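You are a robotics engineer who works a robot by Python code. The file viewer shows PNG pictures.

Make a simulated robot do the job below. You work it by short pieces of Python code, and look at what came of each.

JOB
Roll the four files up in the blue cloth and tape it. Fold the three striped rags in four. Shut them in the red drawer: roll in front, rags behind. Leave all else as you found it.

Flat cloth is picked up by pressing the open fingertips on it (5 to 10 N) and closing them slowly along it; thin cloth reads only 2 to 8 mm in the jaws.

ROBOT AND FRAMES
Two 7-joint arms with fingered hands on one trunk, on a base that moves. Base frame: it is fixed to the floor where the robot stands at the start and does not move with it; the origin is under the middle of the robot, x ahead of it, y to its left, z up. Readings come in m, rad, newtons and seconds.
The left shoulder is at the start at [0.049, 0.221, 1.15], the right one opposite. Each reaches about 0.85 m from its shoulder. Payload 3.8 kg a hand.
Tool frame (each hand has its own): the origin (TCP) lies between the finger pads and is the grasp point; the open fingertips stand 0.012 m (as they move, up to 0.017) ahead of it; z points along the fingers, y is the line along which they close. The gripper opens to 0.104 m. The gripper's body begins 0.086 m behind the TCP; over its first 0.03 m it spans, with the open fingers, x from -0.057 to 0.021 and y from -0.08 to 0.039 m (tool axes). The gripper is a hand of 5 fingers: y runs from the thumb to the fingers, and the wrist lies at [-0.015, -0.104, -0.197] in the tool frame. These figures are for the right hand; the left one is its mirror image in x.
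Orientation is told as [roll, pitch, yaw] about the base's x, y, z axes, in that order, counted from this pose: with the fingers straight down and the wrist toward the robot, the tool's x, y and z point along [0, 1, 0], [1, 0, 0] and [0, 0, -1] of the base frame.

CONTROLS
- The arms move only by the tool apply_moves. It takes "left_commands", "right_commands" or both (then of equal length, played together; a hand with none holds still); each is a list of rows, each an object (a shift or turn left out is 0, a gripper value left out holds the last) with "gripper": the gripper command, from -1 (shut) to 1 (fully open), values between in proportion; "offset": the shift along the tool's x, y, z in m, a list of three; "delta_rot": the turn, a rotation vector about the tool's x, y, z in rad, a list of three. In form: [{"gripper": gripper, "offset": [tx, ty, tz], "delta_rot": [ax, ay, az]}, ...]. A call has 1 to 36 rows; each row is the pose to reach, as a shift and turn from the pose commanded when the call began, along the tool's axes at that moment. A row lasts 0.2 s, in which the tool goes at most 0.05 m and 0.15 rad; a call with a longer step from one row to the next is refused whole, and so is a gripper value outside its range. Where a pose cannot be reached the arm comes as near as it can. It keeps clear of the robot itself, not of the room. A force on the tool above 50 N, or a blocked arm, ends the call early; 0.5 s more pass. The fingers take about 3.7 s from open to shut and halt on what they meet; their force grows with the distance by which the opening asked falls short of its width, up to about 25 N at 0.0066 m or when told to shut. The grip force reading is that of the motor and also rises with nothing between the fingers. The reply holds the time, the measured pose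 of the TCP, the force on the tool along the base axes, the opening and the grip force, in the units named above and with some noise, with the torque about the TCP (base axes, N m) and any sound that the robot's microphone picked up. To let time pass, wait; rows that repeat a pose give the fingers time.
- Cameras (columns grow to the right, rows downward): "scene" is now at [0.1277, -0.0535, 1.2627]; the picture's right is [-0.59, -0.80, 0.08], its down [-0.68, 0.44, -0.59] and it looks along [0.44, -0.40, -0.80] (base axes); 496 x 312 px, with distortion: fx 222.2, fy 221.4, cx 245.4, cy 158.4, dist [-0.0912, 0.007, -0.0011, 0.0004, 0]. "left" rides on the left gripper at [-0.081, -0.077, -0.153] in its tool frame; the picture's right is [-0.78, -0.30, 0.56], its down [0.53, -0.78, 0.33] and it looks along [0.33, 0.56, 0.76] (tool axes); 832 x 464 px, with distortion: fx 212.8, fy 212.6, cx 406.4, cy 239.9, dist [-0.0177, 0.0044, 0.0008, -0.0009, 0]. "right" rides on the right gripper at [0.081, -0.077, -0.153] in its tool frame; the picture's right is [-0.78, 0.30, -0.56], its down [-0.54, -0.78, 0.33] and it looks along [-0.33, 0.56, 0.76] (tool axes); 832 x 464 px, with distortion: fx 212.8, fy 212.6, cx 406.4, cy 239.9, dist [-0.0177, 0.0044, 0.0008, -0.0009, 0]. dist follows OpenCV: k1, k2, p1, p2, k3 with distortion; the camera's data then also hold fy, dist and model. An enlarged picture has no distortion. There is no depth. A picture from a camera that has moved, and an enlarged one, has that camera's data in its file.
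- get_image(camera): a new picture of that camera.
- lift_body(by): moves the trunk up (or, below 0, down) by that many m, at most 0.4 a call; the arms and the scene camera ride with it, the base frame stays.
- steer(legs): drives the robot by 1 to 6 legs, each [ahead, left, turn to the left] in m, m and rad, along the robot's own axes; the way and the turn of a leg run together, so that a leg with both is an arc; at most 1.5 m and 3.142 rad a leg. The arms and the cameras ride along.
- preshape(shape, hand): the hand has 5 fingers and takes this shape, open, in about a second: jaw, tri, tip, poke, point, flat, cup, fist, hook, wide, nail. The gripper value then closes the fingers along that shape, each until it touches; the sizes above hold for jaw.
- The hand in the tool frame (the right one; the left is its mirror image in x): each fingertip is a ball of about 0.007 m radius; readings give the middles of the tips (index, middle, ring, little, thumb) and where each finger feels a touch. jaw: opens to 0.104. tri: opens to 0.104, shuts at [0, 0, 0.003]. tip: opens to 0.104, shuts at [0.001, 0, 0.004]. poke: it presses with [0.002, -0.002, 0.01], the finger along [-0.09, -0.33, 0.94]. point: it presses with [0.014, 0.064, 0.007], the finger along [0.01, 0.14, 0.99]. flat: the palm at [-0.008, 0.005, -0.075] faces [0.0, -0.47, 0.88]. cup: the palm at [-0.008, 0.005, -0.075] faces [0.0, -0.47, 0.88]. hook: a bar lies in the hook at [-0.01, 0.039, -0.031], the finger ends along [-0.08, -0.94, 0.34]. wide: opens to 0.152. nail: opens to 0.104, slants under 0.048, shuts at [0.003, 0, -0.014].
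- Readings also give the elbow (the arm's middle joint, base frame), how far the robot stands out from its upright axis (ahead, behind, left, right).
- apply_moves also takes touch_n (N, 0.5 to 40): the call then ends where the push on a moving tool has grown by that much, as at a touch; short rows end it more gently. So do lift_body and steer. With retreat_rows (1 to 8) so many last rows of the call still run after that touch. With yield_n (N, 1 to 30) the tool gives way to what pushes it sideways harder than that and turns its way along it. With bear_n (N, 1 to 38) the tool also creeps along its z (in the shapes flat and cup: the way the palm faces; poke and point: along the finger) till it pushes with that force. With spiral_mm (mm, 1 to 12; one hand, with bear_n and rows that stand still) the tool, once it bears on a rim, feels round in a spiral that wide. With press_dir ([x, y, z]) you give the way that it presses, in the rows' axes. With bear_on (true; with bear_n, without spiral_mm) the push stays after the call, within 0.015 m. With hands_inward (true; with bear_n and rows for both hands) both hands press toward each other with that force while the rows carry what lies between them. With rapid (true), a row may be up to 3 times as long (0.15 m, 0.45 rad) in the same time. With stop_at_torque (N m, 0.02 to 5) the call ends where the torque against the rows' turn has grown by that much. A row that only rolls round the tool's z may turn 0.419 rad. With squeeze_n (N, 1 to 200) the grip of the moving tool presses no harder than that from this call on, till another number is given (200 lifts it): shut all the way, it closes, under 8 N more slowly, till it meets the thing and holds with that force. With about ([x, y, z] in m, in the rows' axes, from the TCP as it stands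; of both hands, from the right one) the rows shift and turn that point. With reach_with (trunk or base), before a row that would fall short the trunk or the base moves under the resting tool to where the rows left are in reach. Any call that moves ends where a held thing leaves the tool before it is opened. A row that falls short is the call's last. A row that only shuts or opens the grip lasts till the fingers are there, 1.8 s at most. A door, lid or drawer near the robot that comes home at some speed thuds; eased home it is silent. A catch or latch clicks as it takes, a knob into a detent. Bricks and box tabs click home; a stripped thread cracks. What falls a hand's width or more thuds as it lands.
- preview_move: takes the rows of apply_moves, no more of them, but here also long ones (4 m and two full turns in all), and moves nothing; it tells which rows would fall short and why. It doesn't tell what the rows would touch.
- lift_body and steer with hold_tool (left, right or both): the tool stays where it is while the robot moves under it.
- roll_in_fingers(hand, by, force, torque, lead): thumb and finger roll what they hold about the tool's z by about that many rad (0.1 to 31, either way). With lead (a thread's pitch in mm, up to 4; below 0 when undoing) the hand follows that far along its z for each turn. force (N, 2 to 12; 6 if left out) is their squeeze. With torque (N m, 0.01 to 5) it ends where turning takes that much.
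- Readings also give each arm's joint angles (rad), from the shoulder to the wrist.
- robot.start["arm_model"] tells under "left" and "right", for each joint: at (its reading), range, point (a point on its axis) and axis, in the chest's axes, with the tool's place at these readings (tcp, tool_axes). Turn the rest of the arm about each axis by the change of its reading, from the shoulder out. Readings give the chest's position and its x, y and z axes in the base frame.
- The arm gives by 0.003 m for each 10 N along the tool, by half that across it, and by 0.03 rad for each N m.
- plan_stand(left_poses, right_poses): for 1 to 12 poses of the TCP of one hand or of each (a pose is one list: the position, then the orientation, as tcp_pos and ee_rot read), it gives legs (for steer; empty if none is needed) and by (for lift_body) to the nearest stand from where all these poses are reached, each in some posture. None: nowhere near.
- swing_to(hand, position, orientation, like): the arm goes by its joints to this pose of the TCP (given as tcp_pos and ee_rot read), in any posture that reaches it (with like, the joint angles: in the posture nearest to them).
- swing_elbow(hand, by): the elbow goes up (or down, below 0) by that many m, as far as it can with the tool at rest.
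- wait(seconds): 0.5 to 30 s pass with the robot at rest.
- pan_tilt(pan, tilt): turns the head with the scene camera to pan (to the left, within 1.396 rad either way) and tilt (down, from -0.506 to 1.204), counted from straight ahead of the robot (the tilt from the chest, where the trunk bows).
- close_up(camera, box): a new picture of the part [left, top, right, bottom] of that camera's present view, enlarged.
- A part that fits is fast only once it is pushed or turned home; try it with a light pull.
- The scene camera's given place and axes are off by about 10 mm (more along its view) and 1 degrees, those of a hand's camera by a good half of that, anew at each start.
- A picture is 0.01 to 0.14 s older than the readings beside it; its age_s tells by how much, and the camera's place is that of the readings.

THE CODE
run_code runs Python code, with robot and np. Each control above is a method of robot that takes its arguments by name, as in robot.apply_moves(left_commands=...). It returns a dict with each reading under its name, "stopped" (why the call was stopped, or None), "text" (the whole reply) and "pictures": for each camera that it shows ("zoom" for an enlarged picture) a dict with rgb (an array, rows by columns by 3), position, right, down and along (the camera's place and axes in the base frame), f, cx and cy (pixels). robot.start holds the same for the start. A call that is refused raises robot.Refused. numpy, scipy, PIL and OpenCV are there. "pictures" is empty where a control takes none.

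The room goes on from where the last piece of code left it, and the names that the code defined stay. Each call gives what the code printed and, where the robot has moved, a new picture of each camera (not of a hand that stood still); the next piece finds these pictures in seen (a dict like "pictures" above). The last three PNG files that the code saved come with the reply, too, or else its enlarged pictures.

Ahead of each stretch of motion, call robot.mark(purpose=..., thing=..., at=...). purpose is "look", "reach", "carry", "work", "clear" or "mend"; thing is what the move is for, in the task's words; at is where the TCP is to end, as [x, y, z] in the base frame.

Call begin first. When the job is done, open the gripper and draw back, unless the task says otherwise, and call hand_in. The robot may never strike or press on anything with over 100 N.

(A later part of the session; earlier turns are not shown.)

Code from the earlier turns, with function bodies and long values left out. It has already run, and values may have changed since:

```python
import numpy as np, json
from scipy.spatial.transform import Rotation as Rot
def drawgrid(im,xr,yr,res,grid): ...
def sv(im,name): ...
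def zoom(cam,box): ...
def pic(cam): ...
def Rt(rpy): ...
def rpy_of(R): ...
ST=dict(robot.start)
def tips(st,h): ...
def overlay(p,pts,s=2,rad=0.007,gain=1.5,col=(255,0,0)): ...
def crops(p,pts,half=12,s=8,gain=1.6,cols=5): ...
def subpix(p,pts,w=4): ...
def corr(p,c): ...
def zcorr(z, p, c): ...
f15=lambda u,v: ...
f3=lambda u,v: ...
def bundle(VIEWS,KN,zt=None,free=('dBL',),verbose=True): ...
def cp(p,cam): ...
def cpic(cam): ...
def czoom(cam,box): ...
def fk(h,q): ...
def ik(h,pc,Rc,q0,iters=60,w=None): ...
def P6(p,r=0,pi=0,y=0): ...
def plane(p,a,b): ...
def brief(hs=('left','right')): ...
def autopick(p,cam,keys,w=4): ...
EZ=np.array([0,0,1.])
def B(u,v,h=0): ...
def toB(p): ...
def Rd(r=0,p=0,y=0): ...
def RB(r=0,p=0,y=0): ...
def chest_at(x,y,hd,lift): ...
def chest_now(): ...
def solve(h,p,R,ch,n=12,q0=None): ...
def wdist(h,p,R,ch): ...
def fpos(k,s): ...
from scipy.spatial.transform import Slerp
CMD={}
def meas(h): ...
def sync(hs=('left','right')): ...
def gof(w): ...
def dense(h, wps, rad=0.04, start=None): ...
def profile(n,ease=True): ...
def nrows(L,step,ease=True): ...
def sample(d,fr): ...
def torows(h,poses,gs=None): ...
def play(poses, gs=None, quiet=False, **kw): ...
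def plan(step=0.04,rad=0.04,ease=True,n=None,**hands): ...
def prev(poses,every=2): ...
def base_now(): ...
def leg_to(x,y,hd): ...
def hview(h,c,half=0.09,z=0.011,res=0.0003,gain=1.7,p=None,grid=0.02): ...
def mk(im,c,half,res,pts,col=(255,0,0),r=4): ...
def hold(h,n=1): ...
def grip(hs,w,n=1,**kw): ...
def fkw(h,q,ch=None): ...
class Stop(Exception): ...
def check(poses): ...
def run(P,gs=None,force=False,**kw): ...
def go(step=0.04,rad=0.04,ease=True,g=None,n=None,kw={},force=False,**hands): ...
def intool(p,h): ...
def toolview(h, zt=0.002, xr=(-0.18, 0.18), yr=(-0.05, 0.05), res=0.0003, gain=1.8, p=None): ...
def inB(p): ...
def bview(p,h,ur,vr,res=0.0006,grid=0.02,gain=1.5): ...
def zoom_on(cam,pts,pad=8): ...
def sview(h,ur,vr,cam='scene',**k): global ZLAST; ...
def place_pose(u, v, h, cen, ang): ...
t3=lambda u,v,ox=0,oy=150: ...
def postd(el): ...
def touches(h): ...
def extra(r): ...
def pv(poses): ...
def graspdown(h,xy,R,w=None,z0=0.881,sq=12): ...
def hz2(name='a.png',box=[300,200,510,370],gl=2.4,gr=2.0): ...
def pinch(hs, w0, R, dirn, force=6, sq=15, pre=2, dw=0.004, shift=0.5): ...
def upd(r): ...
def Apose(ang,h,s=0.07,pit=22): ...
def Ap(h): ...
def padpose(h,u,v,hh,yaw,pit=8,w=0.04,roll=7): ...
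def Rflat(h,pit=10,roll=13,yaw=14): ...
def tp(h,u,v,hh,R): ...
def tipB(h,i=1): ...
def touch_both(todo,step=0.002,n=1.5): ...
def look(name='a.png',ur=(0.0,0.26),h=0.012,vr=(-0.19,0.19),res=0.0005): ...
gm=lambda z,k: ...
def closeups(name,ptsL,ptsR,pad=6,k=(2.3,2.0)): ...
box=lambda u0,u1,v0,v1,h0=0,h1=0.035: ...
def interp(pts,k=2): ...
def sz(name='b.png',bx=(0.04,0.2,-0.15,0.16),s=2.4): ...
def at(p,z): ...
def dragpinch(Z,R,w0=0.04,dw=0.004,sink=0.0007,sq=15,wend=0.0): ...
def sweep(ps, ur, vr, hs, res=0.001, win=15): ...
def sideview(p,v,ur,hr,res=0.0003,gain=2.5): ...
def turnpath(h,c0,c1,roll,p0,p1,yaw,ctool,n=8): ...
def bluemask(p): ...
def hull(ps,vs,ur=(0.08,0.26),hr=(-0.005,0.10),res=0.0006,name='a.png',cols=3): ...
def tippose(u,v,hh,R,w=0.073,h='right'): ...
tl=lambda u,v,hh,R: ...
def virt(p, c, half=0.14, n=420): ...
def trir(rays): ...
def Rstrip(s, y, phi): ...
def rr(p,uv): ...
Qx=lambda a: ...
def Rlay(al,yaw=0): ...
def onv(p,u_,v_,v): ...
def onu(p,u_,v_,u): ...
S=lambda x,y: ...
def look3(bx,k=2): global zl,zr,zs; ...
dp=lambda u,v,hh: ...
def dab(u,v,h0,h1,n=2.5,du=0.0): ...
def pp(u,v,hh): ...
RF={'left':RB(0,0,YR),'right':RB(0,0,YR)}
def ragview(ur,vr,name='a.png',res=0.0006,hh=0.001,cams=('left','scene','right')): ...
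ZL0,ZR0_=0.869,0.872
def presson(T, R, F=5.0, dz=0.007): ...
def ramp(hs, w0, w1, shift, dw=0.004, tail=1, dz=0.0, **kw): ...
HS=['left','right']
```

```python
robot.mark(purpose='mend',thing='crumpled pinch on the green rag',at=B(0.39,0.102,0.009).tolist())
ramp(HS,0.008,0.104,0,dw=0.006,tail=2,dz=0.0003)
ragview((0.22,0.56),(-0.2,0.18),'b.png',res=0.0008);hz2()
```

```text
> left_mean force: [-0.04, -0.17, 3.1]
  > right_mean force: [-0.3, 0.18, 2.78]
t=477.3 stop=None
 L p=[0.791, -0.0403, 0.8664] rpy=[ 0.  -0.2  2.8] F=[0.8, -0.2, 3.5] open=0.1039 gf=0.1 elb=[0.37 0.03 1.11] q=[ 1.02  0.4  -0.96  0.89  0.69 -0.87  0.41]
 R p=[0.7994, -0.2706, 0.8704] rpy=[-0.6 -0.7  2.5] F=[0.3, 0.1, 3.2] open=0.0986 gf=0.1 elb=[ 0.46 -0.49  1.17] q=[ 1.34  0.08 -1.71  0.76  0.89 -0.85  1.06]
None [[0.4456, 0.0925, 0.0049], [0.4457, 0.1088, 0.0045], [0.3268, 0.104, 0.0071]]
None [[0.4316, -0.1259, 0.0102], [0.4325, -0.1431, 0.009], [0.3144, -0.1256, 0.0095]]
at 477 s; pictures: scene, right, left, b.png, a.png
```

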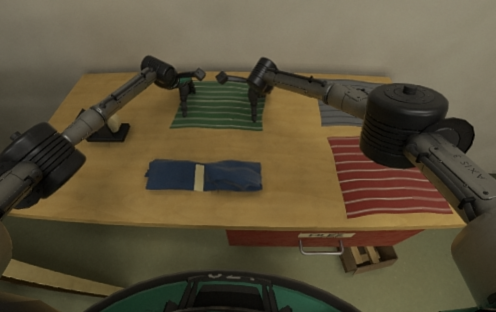

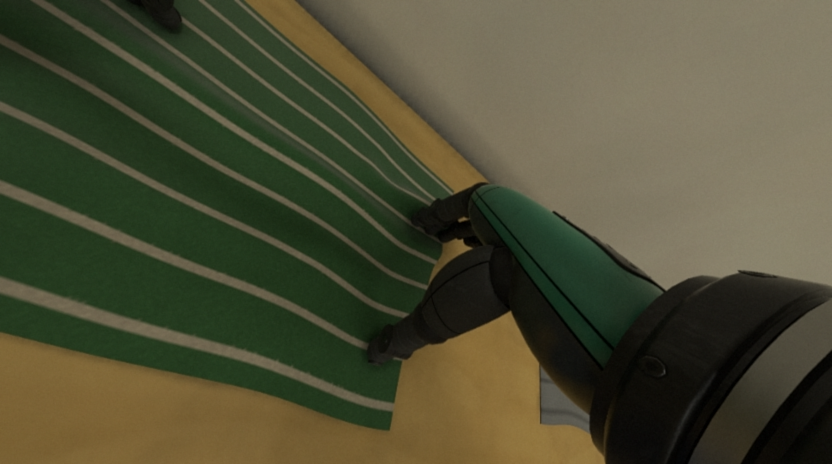

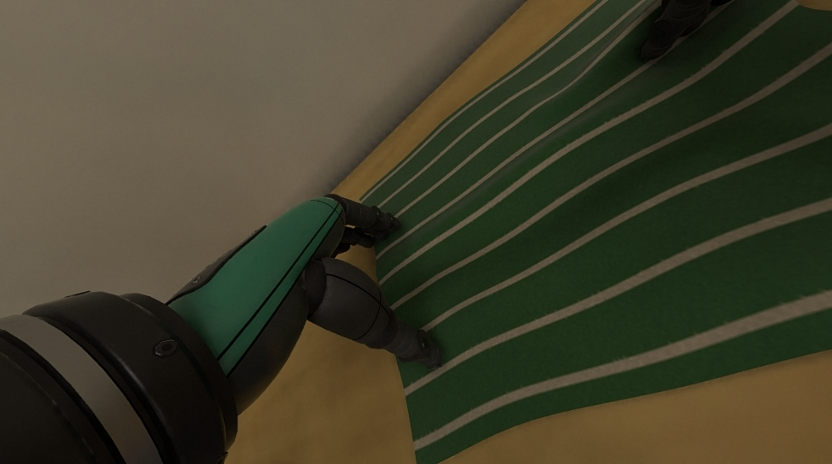

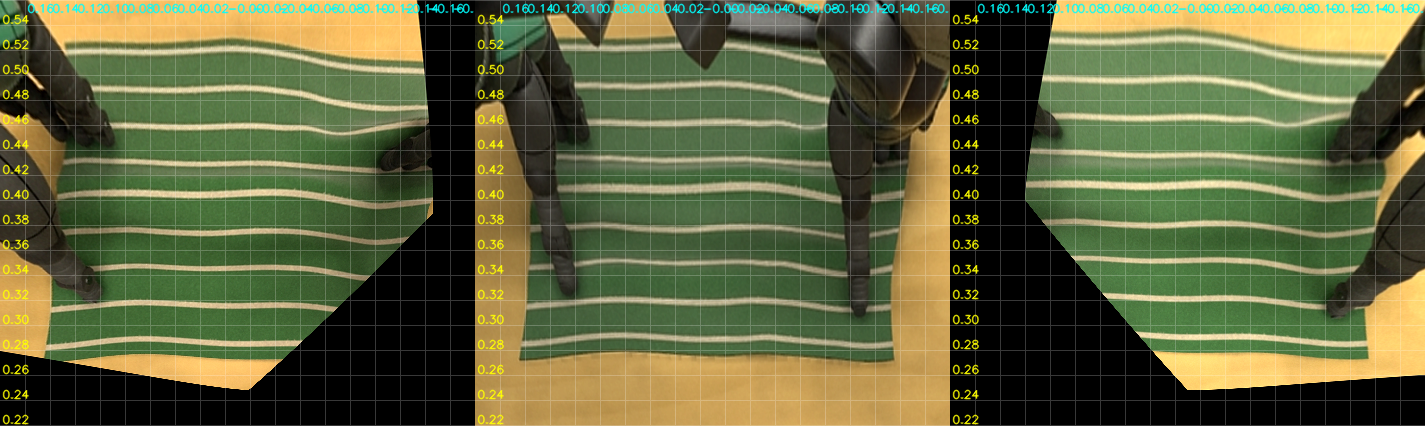

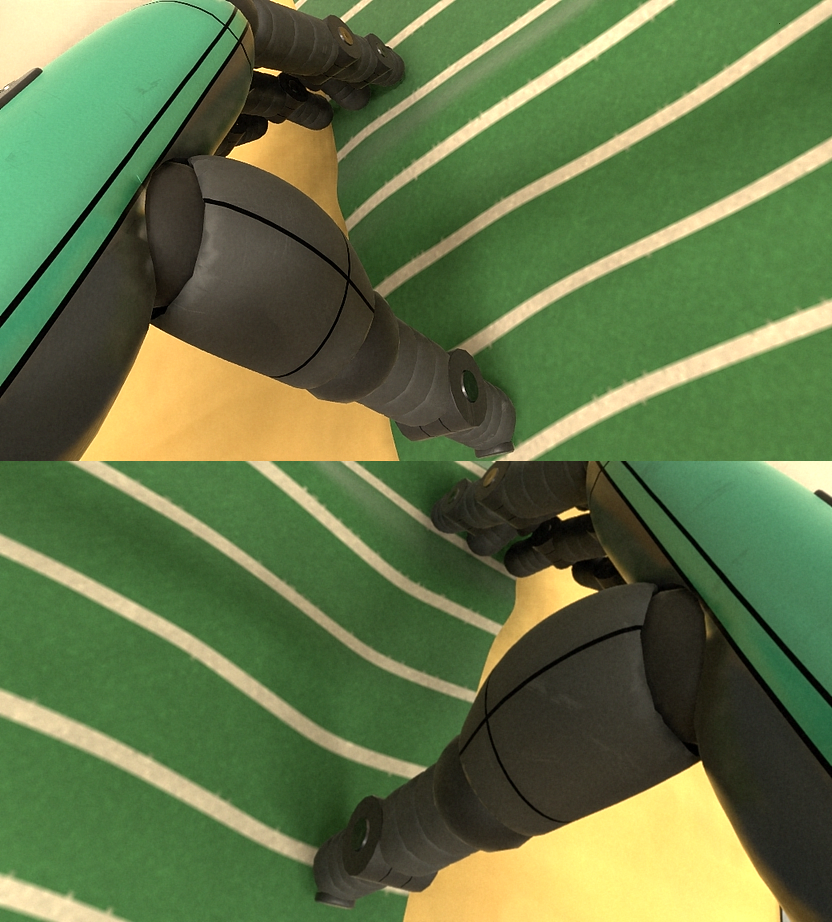

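```python
robot.mark(purpose='work',thing='pinch up the green rag along its middle',at=B(0.384,0.102,0.009).tolist())
RF={'left':RB(0,-0.5,-2),'right':RB(0.5,0,-2)}
T={'left':(0.402,0.100),'right':(0.394,-0.130)}
Zs={'left':0.8664,'right':0.8705}
P={h:[(CMD[h][0]+EZ*0.008,RF[h]),(CMD[h][0]+EZ*0.016,RF[h])] for h in HS}
for h in HS: P[h]+=[(at(P[h][1][0]*(1-t)+B(*T[h],0)*t,P[h][1][0][2]),RF[h]) for t in np.linspace(0.12,1,9)]
r=run(P,{h:[None,gof(0.09)]+[gof(0.04)]*9 for h in HS});brief()
go(step=0.005,**{h:[(at(B(*T[h],0),Zs[h]),RF[h])] for h in HS});brief()
for h in HS: print(ST[h+'_touch'],np.round([toB(t) for t in tips(ST,h)[[0,1,4]]],4).tolist())
hz2()
```

```text
t=480.0 stop=None
 L p=[0.8065, -0.0396, 0.881] rpy=[ 0.  -0.2  3.3] F=[0.0, -0.2, 0.4] open=0.0417 gf=0.1 elb=[0.38 0.02 1.12] q=[ 1.07  0.35 -0.94  0.8   0.7  -0.87  0.37]
 R p=[0.8186, -0.2701, 0.8847] rpy=[ 0.1 -0.3  3.3] F=[-0.2, 0.0, -0.2] open=0.0389 gf=0.0 elb=[ 0.45 -0.47  1.17] q=[ 1.34  0.02 -1.65  0.6   0.96 -0.82  0.91]
t=481.0 stop=None
 L p=[0.8063, -0.0402, 0.867] rpy=[ 0.  -0.2  3.3] F=[-0.4, 0.2, 2.6] open=0.0418 gf=0.1 elb=[0.38 0.01 1.12] q=[ 1.07  0.32 -0.94  0.74  0.7  -0.83  0.35]
 R p=[0.8183, -0.2699, 0.8722] rpy=[ 0.2 -0.3  3.3] F=[0.6, 0.1, 2.8] open=0.0388 gf=0.1 elb=[ 0.45 -0.46  1.17] q=[ 1.32 -0.02 -1.64  0.53  0.96 -0.79  0.88]
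None [[0.428, 0.0922, 0.0048], [0.4293, 0.1106, 0.0052], [0.3735, 0.1005, 0.0065]]
None [[0.4194, -0.1256, 0.0099], [0.4188, -0.142, 0.0103], [0.3649, -0.1292, 0.0104]]
at 481 s; pictures: scene, right, left, a.png
```

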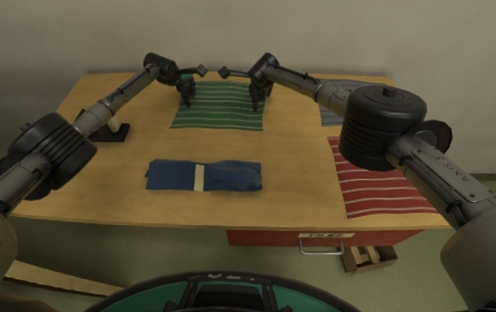

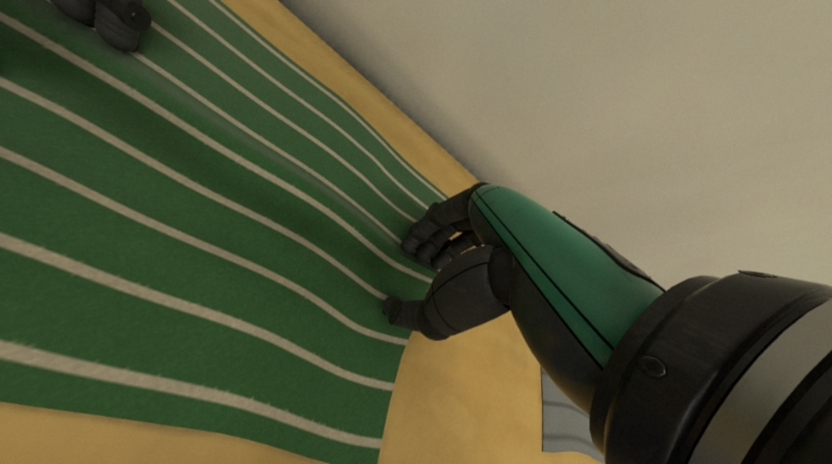

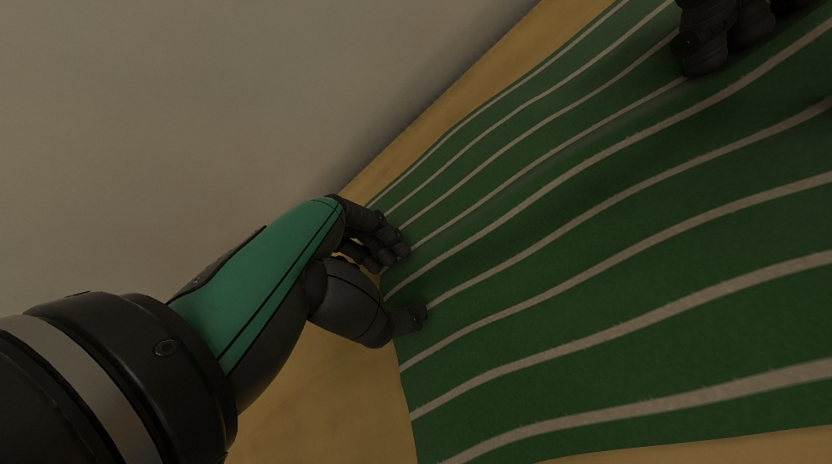

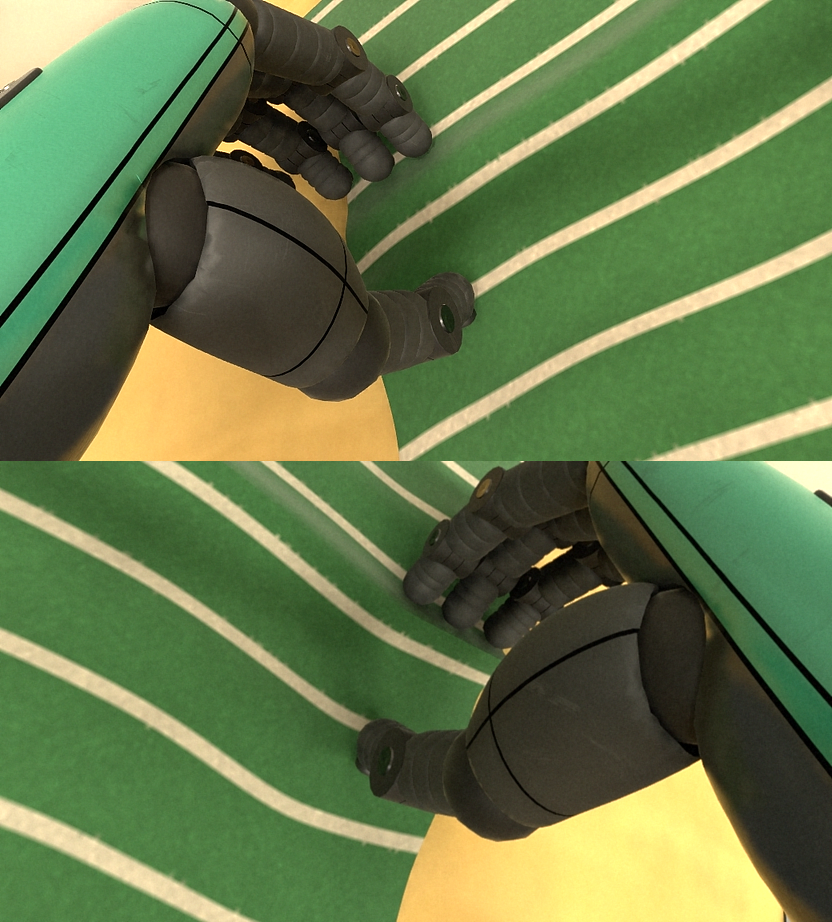

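```python
def shutpinch(hs,w0,press=0.0007,sq=12,shift=1):
    n=int(np.ceil((w0-0.002)/0.004));ws=[w0]+list(np.linspace(w0,0.002,n+1)[1:])+[0,0];P={};G={}
    for h in hs:
        p,R=CMD[h];d=-R[:,1].copy();d[2]=0;d/=np.linalg.norm(d)
        P[h]=[(p+d*0.5*shift*(w0-max(w,0.005))-EZ*press,R) for w in ws];G[h]=[None]+[gof(w) for w in ws[1:]]
    r=play(P,G,squeeze_n=sq);brief(hs)
    for h in hs: print(ST[h+'_touch'],np.round([toB(t) for t in tips(ST,h)[[0,1,4]]],4).tolist())
shutpinch(HS,0.04)
ragview((0.22,0.56),(-0.2,0.18),'b.png',res=0.0008);hz2()
```

```text
> left_mean force: [0.65, -0.35, 3.52]
  > right_mean force: [0.54, 0.14, 2.47]
t=484.4 stop=None
 L p=[0.7897, -0.041, 0.8673] rpy=[ 0.  -0.3  3.4] F=[0.9, -0.4, 3.8] open=0.0082 gf=11.8 elb=[0.36 0.03 1.11] q=[ 1.01  0.4  -0.94  0.91  0.67 -0.88  0.43]
 R p=[0.8013, -0.2699, 0.8712] rpy=[ 0.2 -0.5  3.3] F=[0.5, 0.7, 2.5] open=0.0060 gf=12.1 elb=[ 0.46 -0.49  1.17] q=[ 1.32  0.09 -1.67  0.75  0.89 -0.84  1.02]
None [[0.395, 0.0942, 0.0052], [0.3958, 0.111, 0.0062], [0.3827, 0.0991, 0.0101]]
None [[0.3827, -0.1239, 0.0103], [0.3837, -0.14, 0.0113], [0.3757, -0.1285, 0.0144]]
at 485 s; pictures: scene, right, left, b.png, a.png
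```

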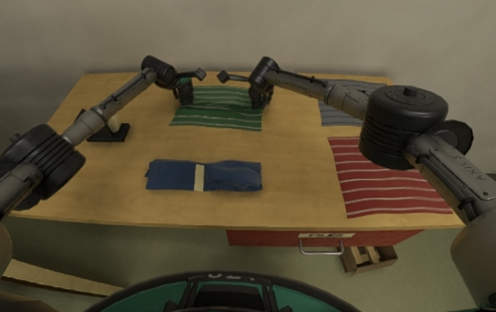

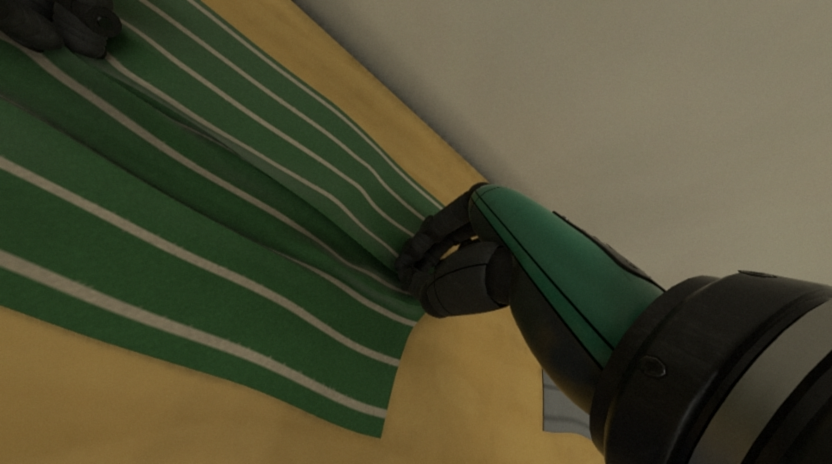

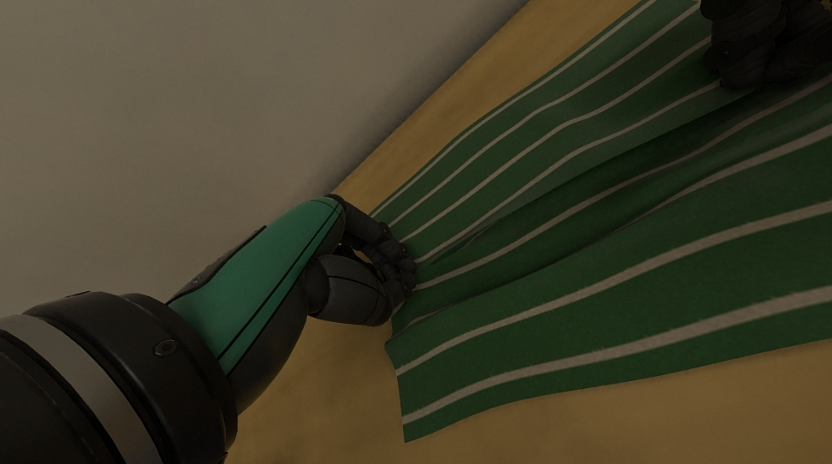

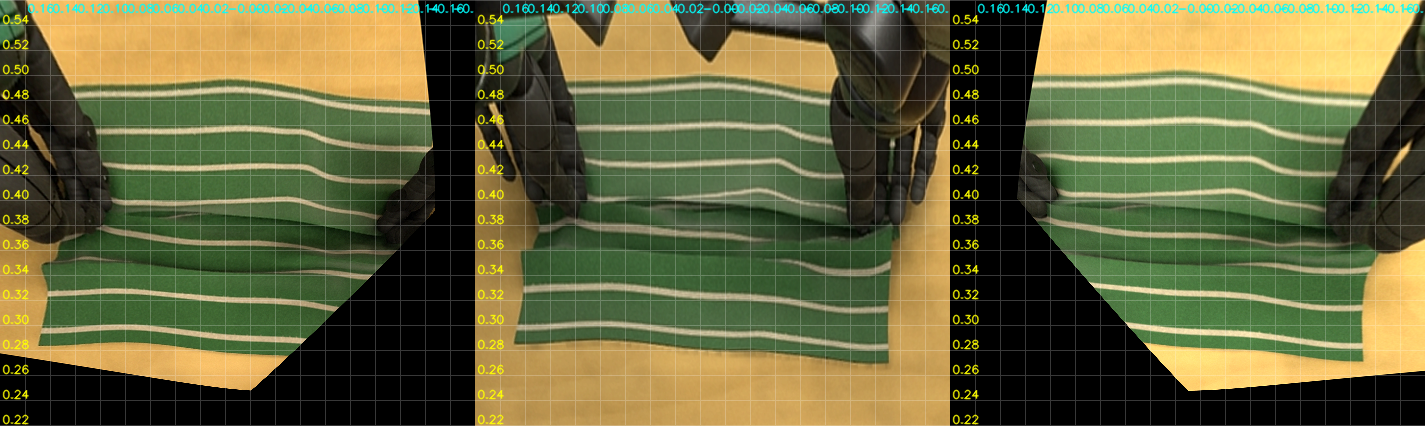

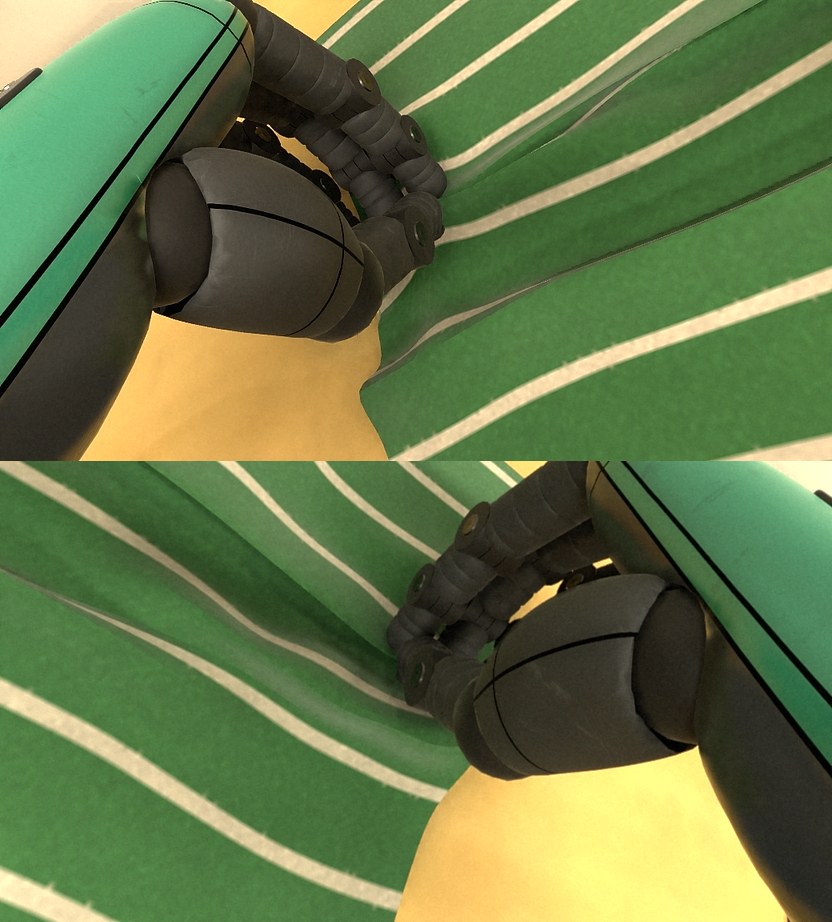

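```python
robot.mark(purpose='work',thing='lift the green rag by its middle to fold it',at=B(0.385,0.1,0.16).tolist())
go(step=0.008,**{h:[(CMD[h][0]+EZ*0.04,CMD[h][1])] for h in HS});brief()
for h in HS: print(ST[h+'_fingertips'])
hz2()
```

```text
> stopped in row 4 (left hand): the held thing left the tool; the commanded pose is now the measured one
t=485.6 stop=stopped in row 4 (left hand): the held thing left the tool; the commanded pose is now the measured one
 L p=[0.7891, -0.0416, 0.8833] rpy=[-0.1 -0.2  3.4] F=[0.0, -0.3, 0.5] open=0.0000 gf=3.1 elb=[0.36 0.04 1.11] q=[ 1.02  0.42 -0.93  0.97  0.67 -0.92  0.44]
 R p=[0.8021, -0.2712, 0.8877] rpy=[ 0.1 -0.4  3.3] F=[0.0, -0.1, -0.3] open=0.0000 gf=0.9 elb=[ 0.46 -0.5   1.17] q=[ 1.35  0.12 -1.66  0.8   0.89 -0.88  1.02]
[[-0.0057, 0.0074, 0.0047], [0.0112, 0.0072, 0.004], [0.0282, 0.0013, 0.0005], [0.0431, 0.0015, -0.0118], [0.0006, -0.005, 0.0038]]
[[0.0063, 0.0061, 0.0037], [-0.011, 0.0069, 0.0035], [-0.0273, 0.0031, 0.0002], [-0.042, 0.0034, -0.0122], [-0.0009, -0.0026, 0.0008]]
at 486 s; pictures: scene, right, left, a.png
```

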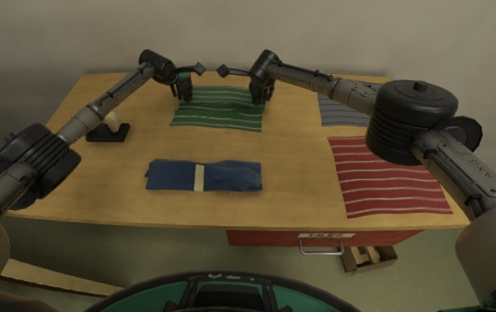

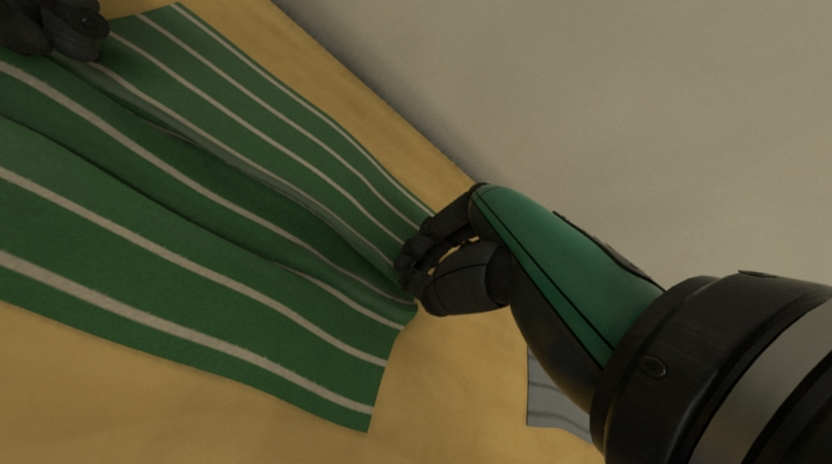

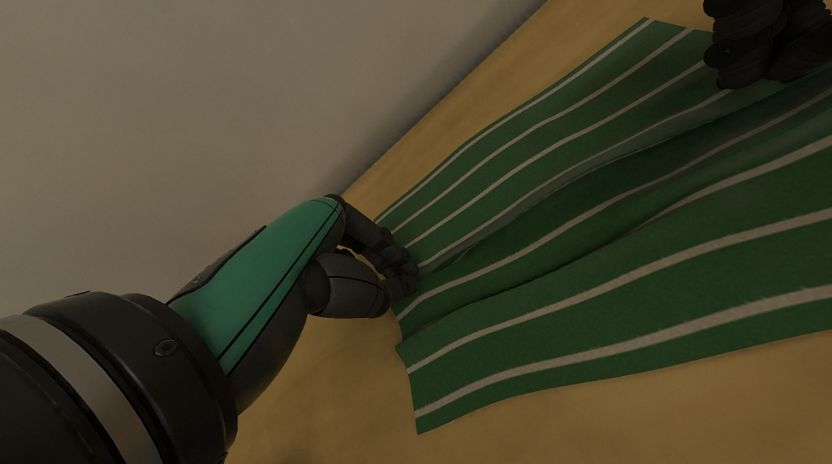

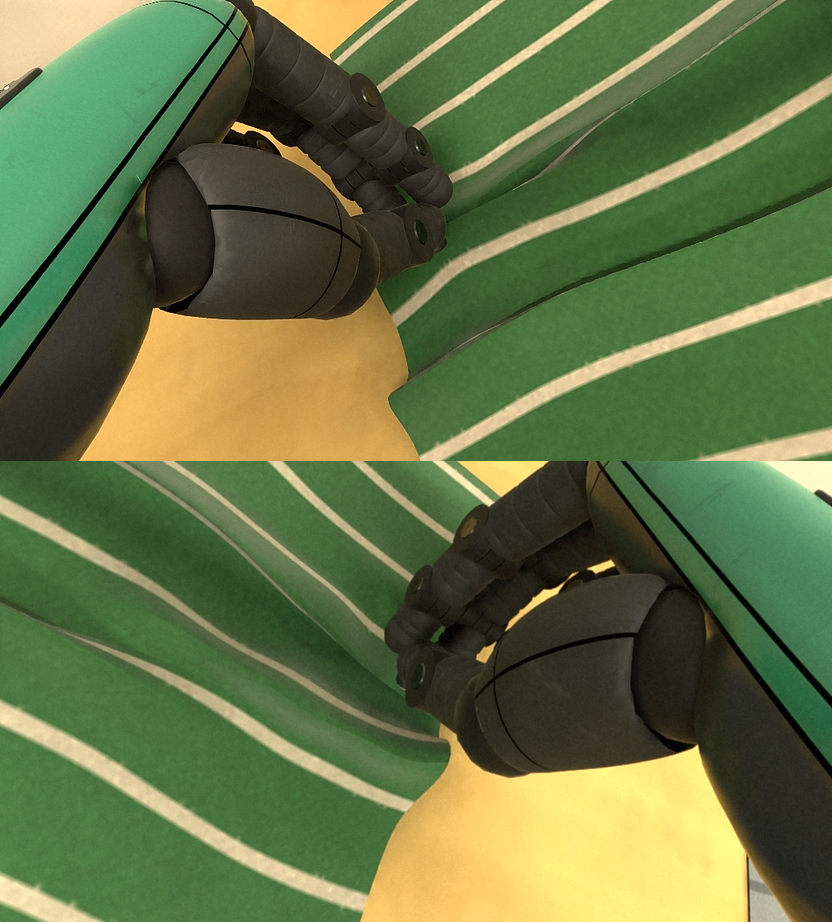

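```python
robot.mark(purpose='mend',thing='missed pinch on the green rag',at=B(0.40,0.1,0.009).tolist())
T={'left':(0.392,0.100),'right':(0.380,-0.130)};Zs={'left':0.8660,'right':0.8700}
P={h:[(at(B(*T[h],0),CMD[h][0][2]),RF[h])]*7 for h in HS}
r=play(P,{h:[gof(0.04)]*7 for h in HS})
go(step=0.005,**{h:[(at(B(*T[h],0),Zs[h]),RF[h])] for h in HS});brief()
ramp(HS,0.04,0.064,1,tail=2)
hz2();ragview((0.22,0.56),(-0.2,0.18),'b.png',res=0.0008)
```

```text
> left_mean force: [0.02, -0.16, 0.36]
  > right_mean force: [0.02, -0.07, -0.27]
t=488.4 stop=None
 L p=[0.796, -0.0405, 0.8678] rpy=[ 0.  -0.3  3.3] F=[0.4, -0.2, 3.0] open=0.0389 gf=0.1 elb=[0.37 0.02 1.11] q=[ 1.03  0.37 -0.93  0.85  0.67 -0.87  0.4 ]
 R p=[0.805, -0.2708, 0.8719] rpy=[ 0.2 -0.4  3.3] F=[0.6, 0.4, 3.1] open=0.0384 gf=0.1 elb=[ 0.45 -0.49  1.16] q=[ 1.32  0.07 -1.65  0.7   0.89 -0.83  0.99]
  > left_mean force: [-0.47, -0.18, 2.87]
  > right_mean force: [-0.34, -0.05, 3.26]
t=490.5 stop=None
 L p=[0.8077, -0.0401, 0.8667] rpy=[ 0.  -0.1  3.3] F=[-0.7, -0.3, 2.9] open=0.0467 gf=4.6 elb=[0.38 0.01 1.12] q=[ 1.07  0.31 -0.93  0.73  0.7  -0.83  0.34]
 R p=[0.8173, -0.2702, 0.8714] rpy=[ 0.1 -0.4  3.3] F=[0.5, 0.0, 3.3] open=0.0461 gf=4.3 elb=[ 0.45 -0.46  1.16] q=[ 1.31 -0.01 -1.62  0.55  0.94 -0.8   0.89]
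None [[0.431, 0.0922, 0.0061], [0.4374, 0.1092, 0.0066], [0.3786, 0.0993, 0.0076]]
None [[0.4205, -0.1257, 0.0093], [0.4258, -0.1432, 0.0098], [0.3669, -0.1297, 0.0116]]
at 491 s; pictures: scene, right, left, a.png, b.png
```

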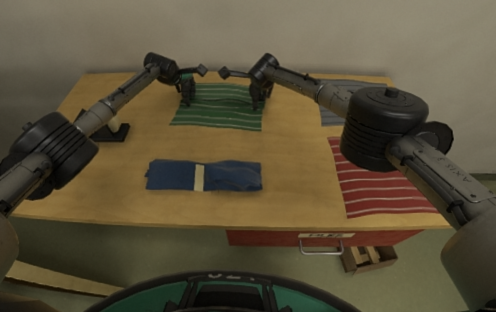

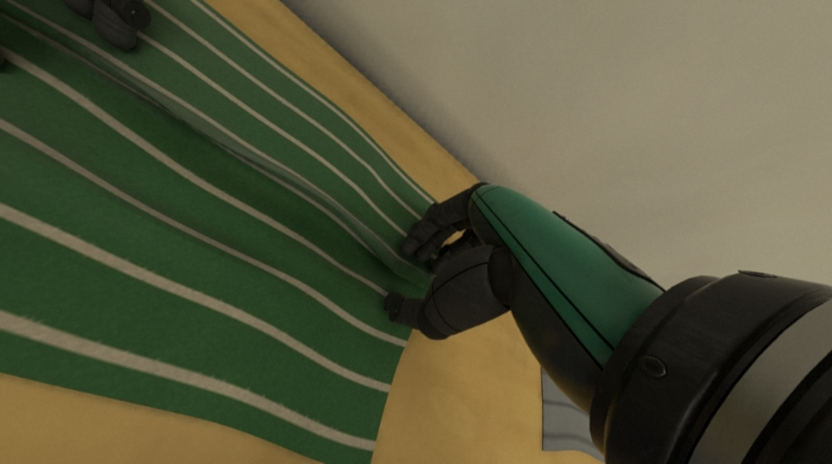

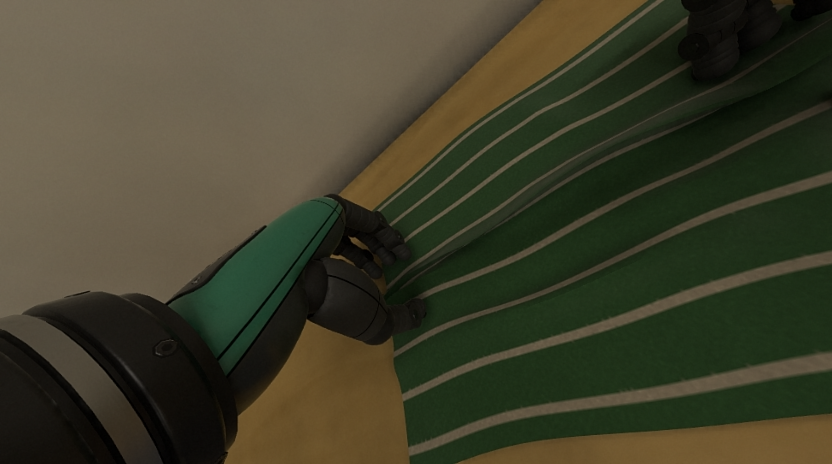

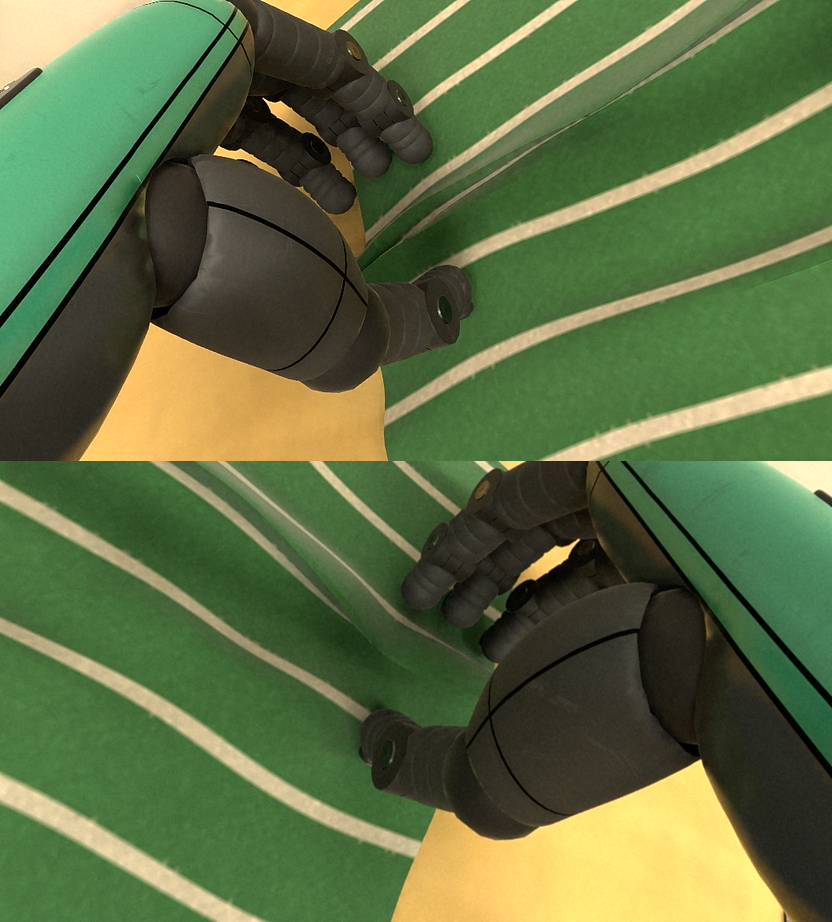

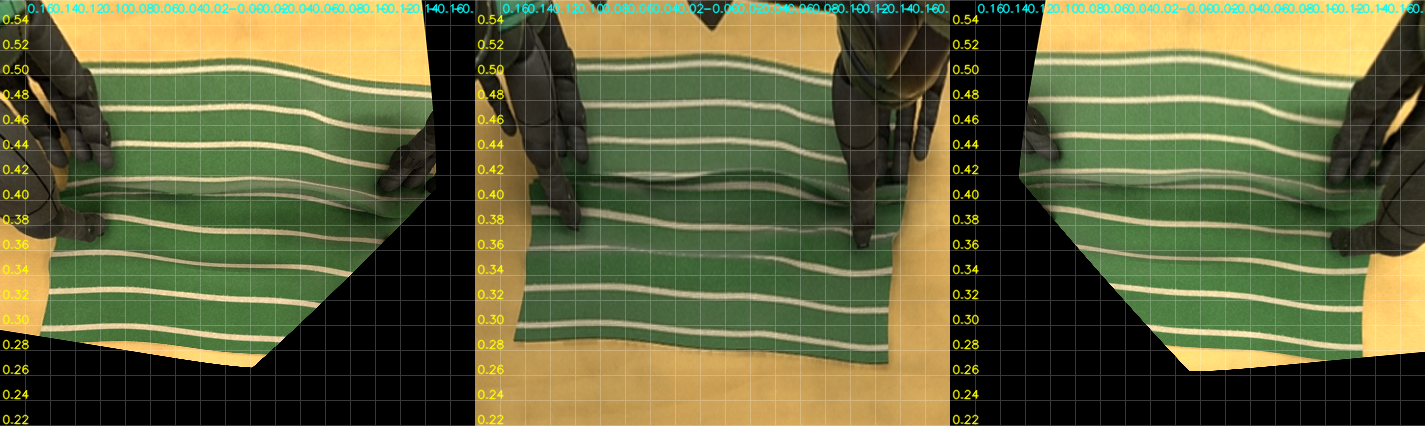

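```python
ramp(HS,0.064,0.104,-1,dw=0.005,tail=3)
hz2();ragview((0.22,0.56),(-0.2,0.18),'b.png',res=0.0008)
```

```text
> left_mean force: [0.18, -0.23, 0.9]
  > right_mean force: [0.2, 0.08, 0.87]
t=493.8 stop=None
 L p=[0.7881, -0.0409, 0.8667] rpy=[ 0.  -0.2  3.3] F=[0.4, -0.2, 0.8] open=0.0957 gf=0.1 elb=[0.36 0.03 1.11] q=[ 1.    0.4  -0.93  0.93  0.66 -0.89  0.43]
 R p=[0.7981, -0.2714, 0.8707] rpy=[ 0.1 -0.5  3.3] F=[0.6, 0.3, 1.7] open=0.0959 gf=0.1 elb=[ 0.46 -0.5   1.16] q=[ 1.32  0.11 -1.65  0.79  0.85 -0.86  1.04]
None [[0.4412, 0.0924, 0.0065], [0.4429, 0.1095, 0.0051], [0.3233, 0.103, 0.0078]]
None [[0.4311, -0.1249, 0.0098], [0.4301, -0.143, 0.0092], [0.3132, -0.1283, 0.011]]
at 500 s; pictures: scene, right, left, a.png, b.png
```

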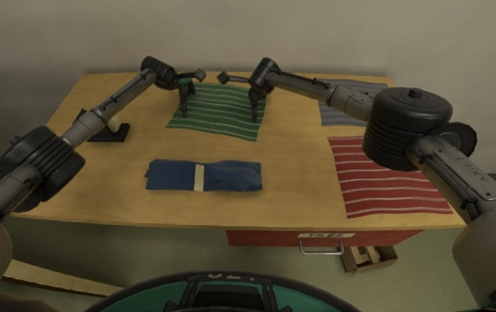

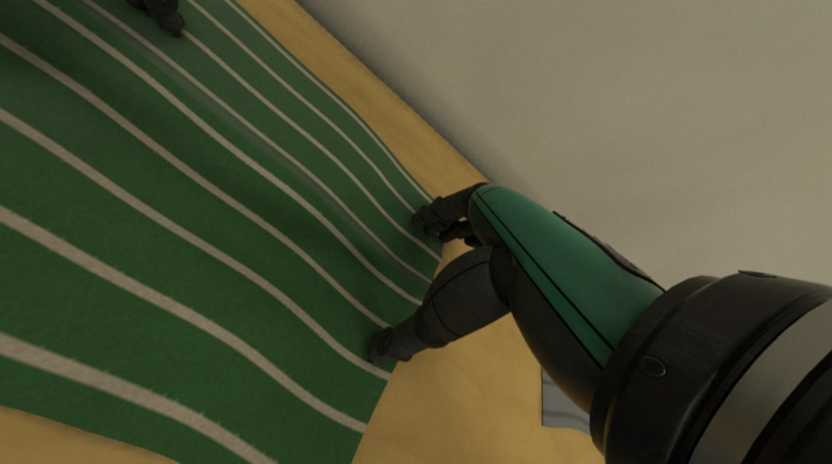

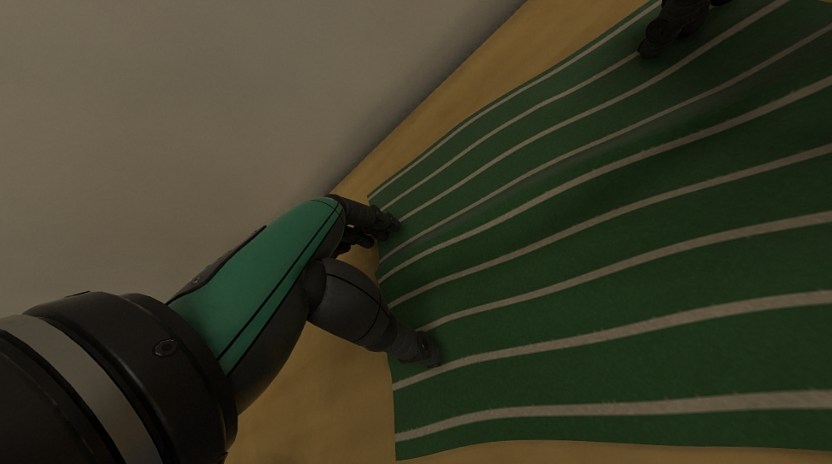

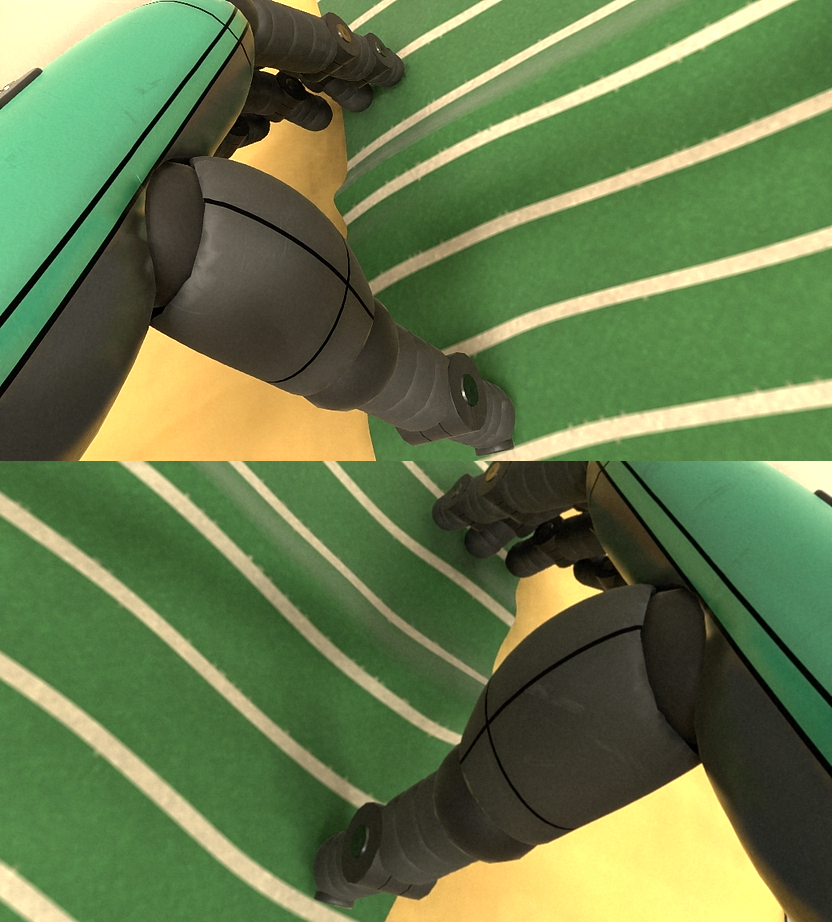

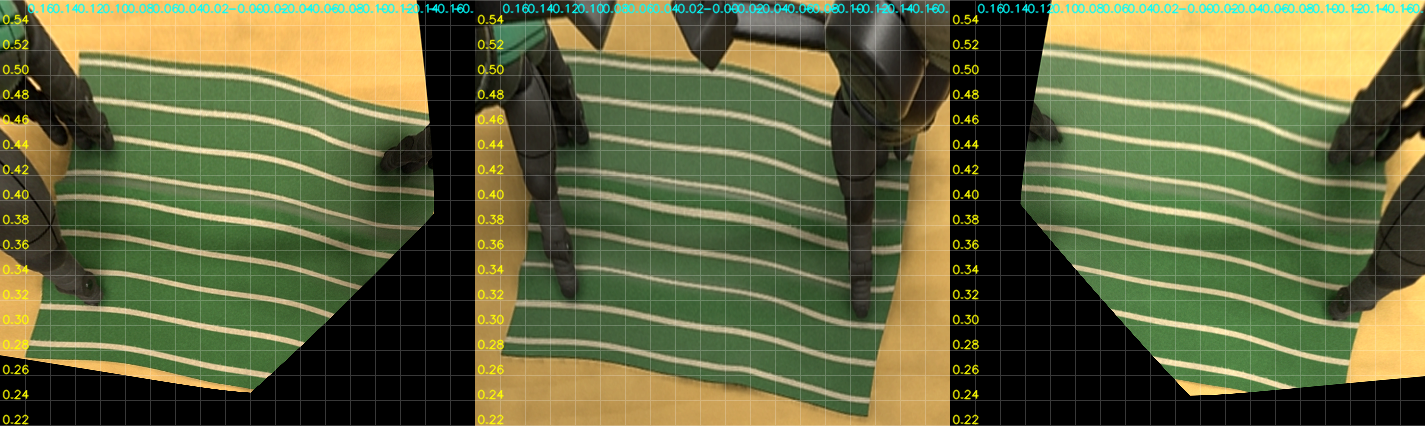

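```python
RF={'left':RB(0,-1,-8),'right':RB(0.5,-0.5,-9)}
T={'left':(0.4055,0.102),'right':(0.3665,-0.127)}
robot.mark(purpose='work',thing='pinch up the green rag along its middle',at=B(*T['left'],0.009).tolist())
P={h:[(CMD[h][0]+EZ*0.008,CMD[h][1]),(CMD[h][0]+EZ*0.016,CMD[h][1])] for h in HS}
for h in HS:
    sl=Slerp([0,1],Rot.from_matrix([CMD[h][1],RF[h]]))
    P[h]+=[(at(P[h][1][0]*(1-t)+B(*T[h],0)*t,P[h][1][0][2]),sl(t).as_matrix()) for t in np.r_[np.linspace(0.12,1,9),1,1,1,1]]
r=run(P,{h:[None,gof(0.09)]+[gof(0.03)]*13 for h in HS});brief()
F0={h:ST[h+'_contact_force'][2] for h in HS}
def pressto(T,R,Zs,F=5.0,it=3):
    Zs=dict(Zs);hs=list(T)
    go(step=0.005,**{h:[(at(B(*T[h],0),Zs[h]),R[h])] for h in hs})
    for i in range(it):
        e={h:F-(ST[h+'_contact_force'][2]-F0[h]) for h in hs};print({h:round(F-e[h],1) for h in hs},Zs)
        if all(abs(x)<1.2 for x in e.values()): break
        for h in hs: Zs[h]-=float(np.clip(e[h]/1800,-0.0015,0.002))
        play({h:[(at(B(*T[h],0),Zs[h]),R[h])]*2 for h in hs})
    for h in hs: CMD[h]=(at(B(*T[h],0),Zs[h]),R[h])
    brief(hs)
    for h in hs: print(ST[h+'_touch'],np.round([toB(t) for t in tips(ST,h)[[0,1,4]]],4).tolist())
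    return Zs
Zs=pressto(T,RF,{'left':0.8652,'right':0.8692})
hz2()
```

```text
> left_mean force: [-0.02, -0.26, 0.48]
  > right_mean force: [0.02, -0.02, -0.08]
t=504.1 stop=None
 L p=[0.8099, -0.0371, 0.8819] rpy=[ 0.  -0.8 -2.5] F=[-0.1, -0.2, 0.6] open=0.0303 gf=0.2 elb=[0.38 0.02 1.12] q=[ 1.07  0.34 -0.9   0.76  0.78 -0.84  0.18]
 R p=[0.7921, -0.2686, 0.8862] rpy=[ 0.3 -0.8 -3.5] F=[0.0, 0.0, -0.1] open=0.0289 gf=0.0 elb=[ 0.46 -0.5   1.17] q=[ 1.34  0.11 -1.64  0.86  0.79 -0.98  1.2 ]
{'left': 3.9, 'right': 5.7} {'left': 0.8652, 'right': 0.8692}
t=505.5 stop=None
 L p=[0.8091, -0.0374, 0.8672] rpy=[ 0.  -0.8 -2.6] F=[-0.1, -0.2, 4.5] open=0.0309 gf=0.1 elb=[0.38 0.01 1.12] q=[ 1.07  0.31 -0.9   0.69  0.79 -0.8   0.15]
 R p=[0.7918, -0.2688, 0.8721] rpy=[ 0.4 -0.7 -3.5] F=[0.0, -0.4, 5.6] open=0.0292 gf=0.1 elb=[ 0.46 -0.49  1.17] q=[ 1.32  0.09 -1.68  0.8   0.81 -0.93  1.2 ]
None [[0.426, 0.0925, 0.006], [0.4276, 0.11, 0.0052], [0.3832, 0.1047, 0.0062]]
None [[0.389, -0.1252, 0.0109], [0.3861, -0.1407, 0.0102], [0.3443, -0.1231, 0.0107]]
at 505 s; pictures: scene, right, left, a.png
```

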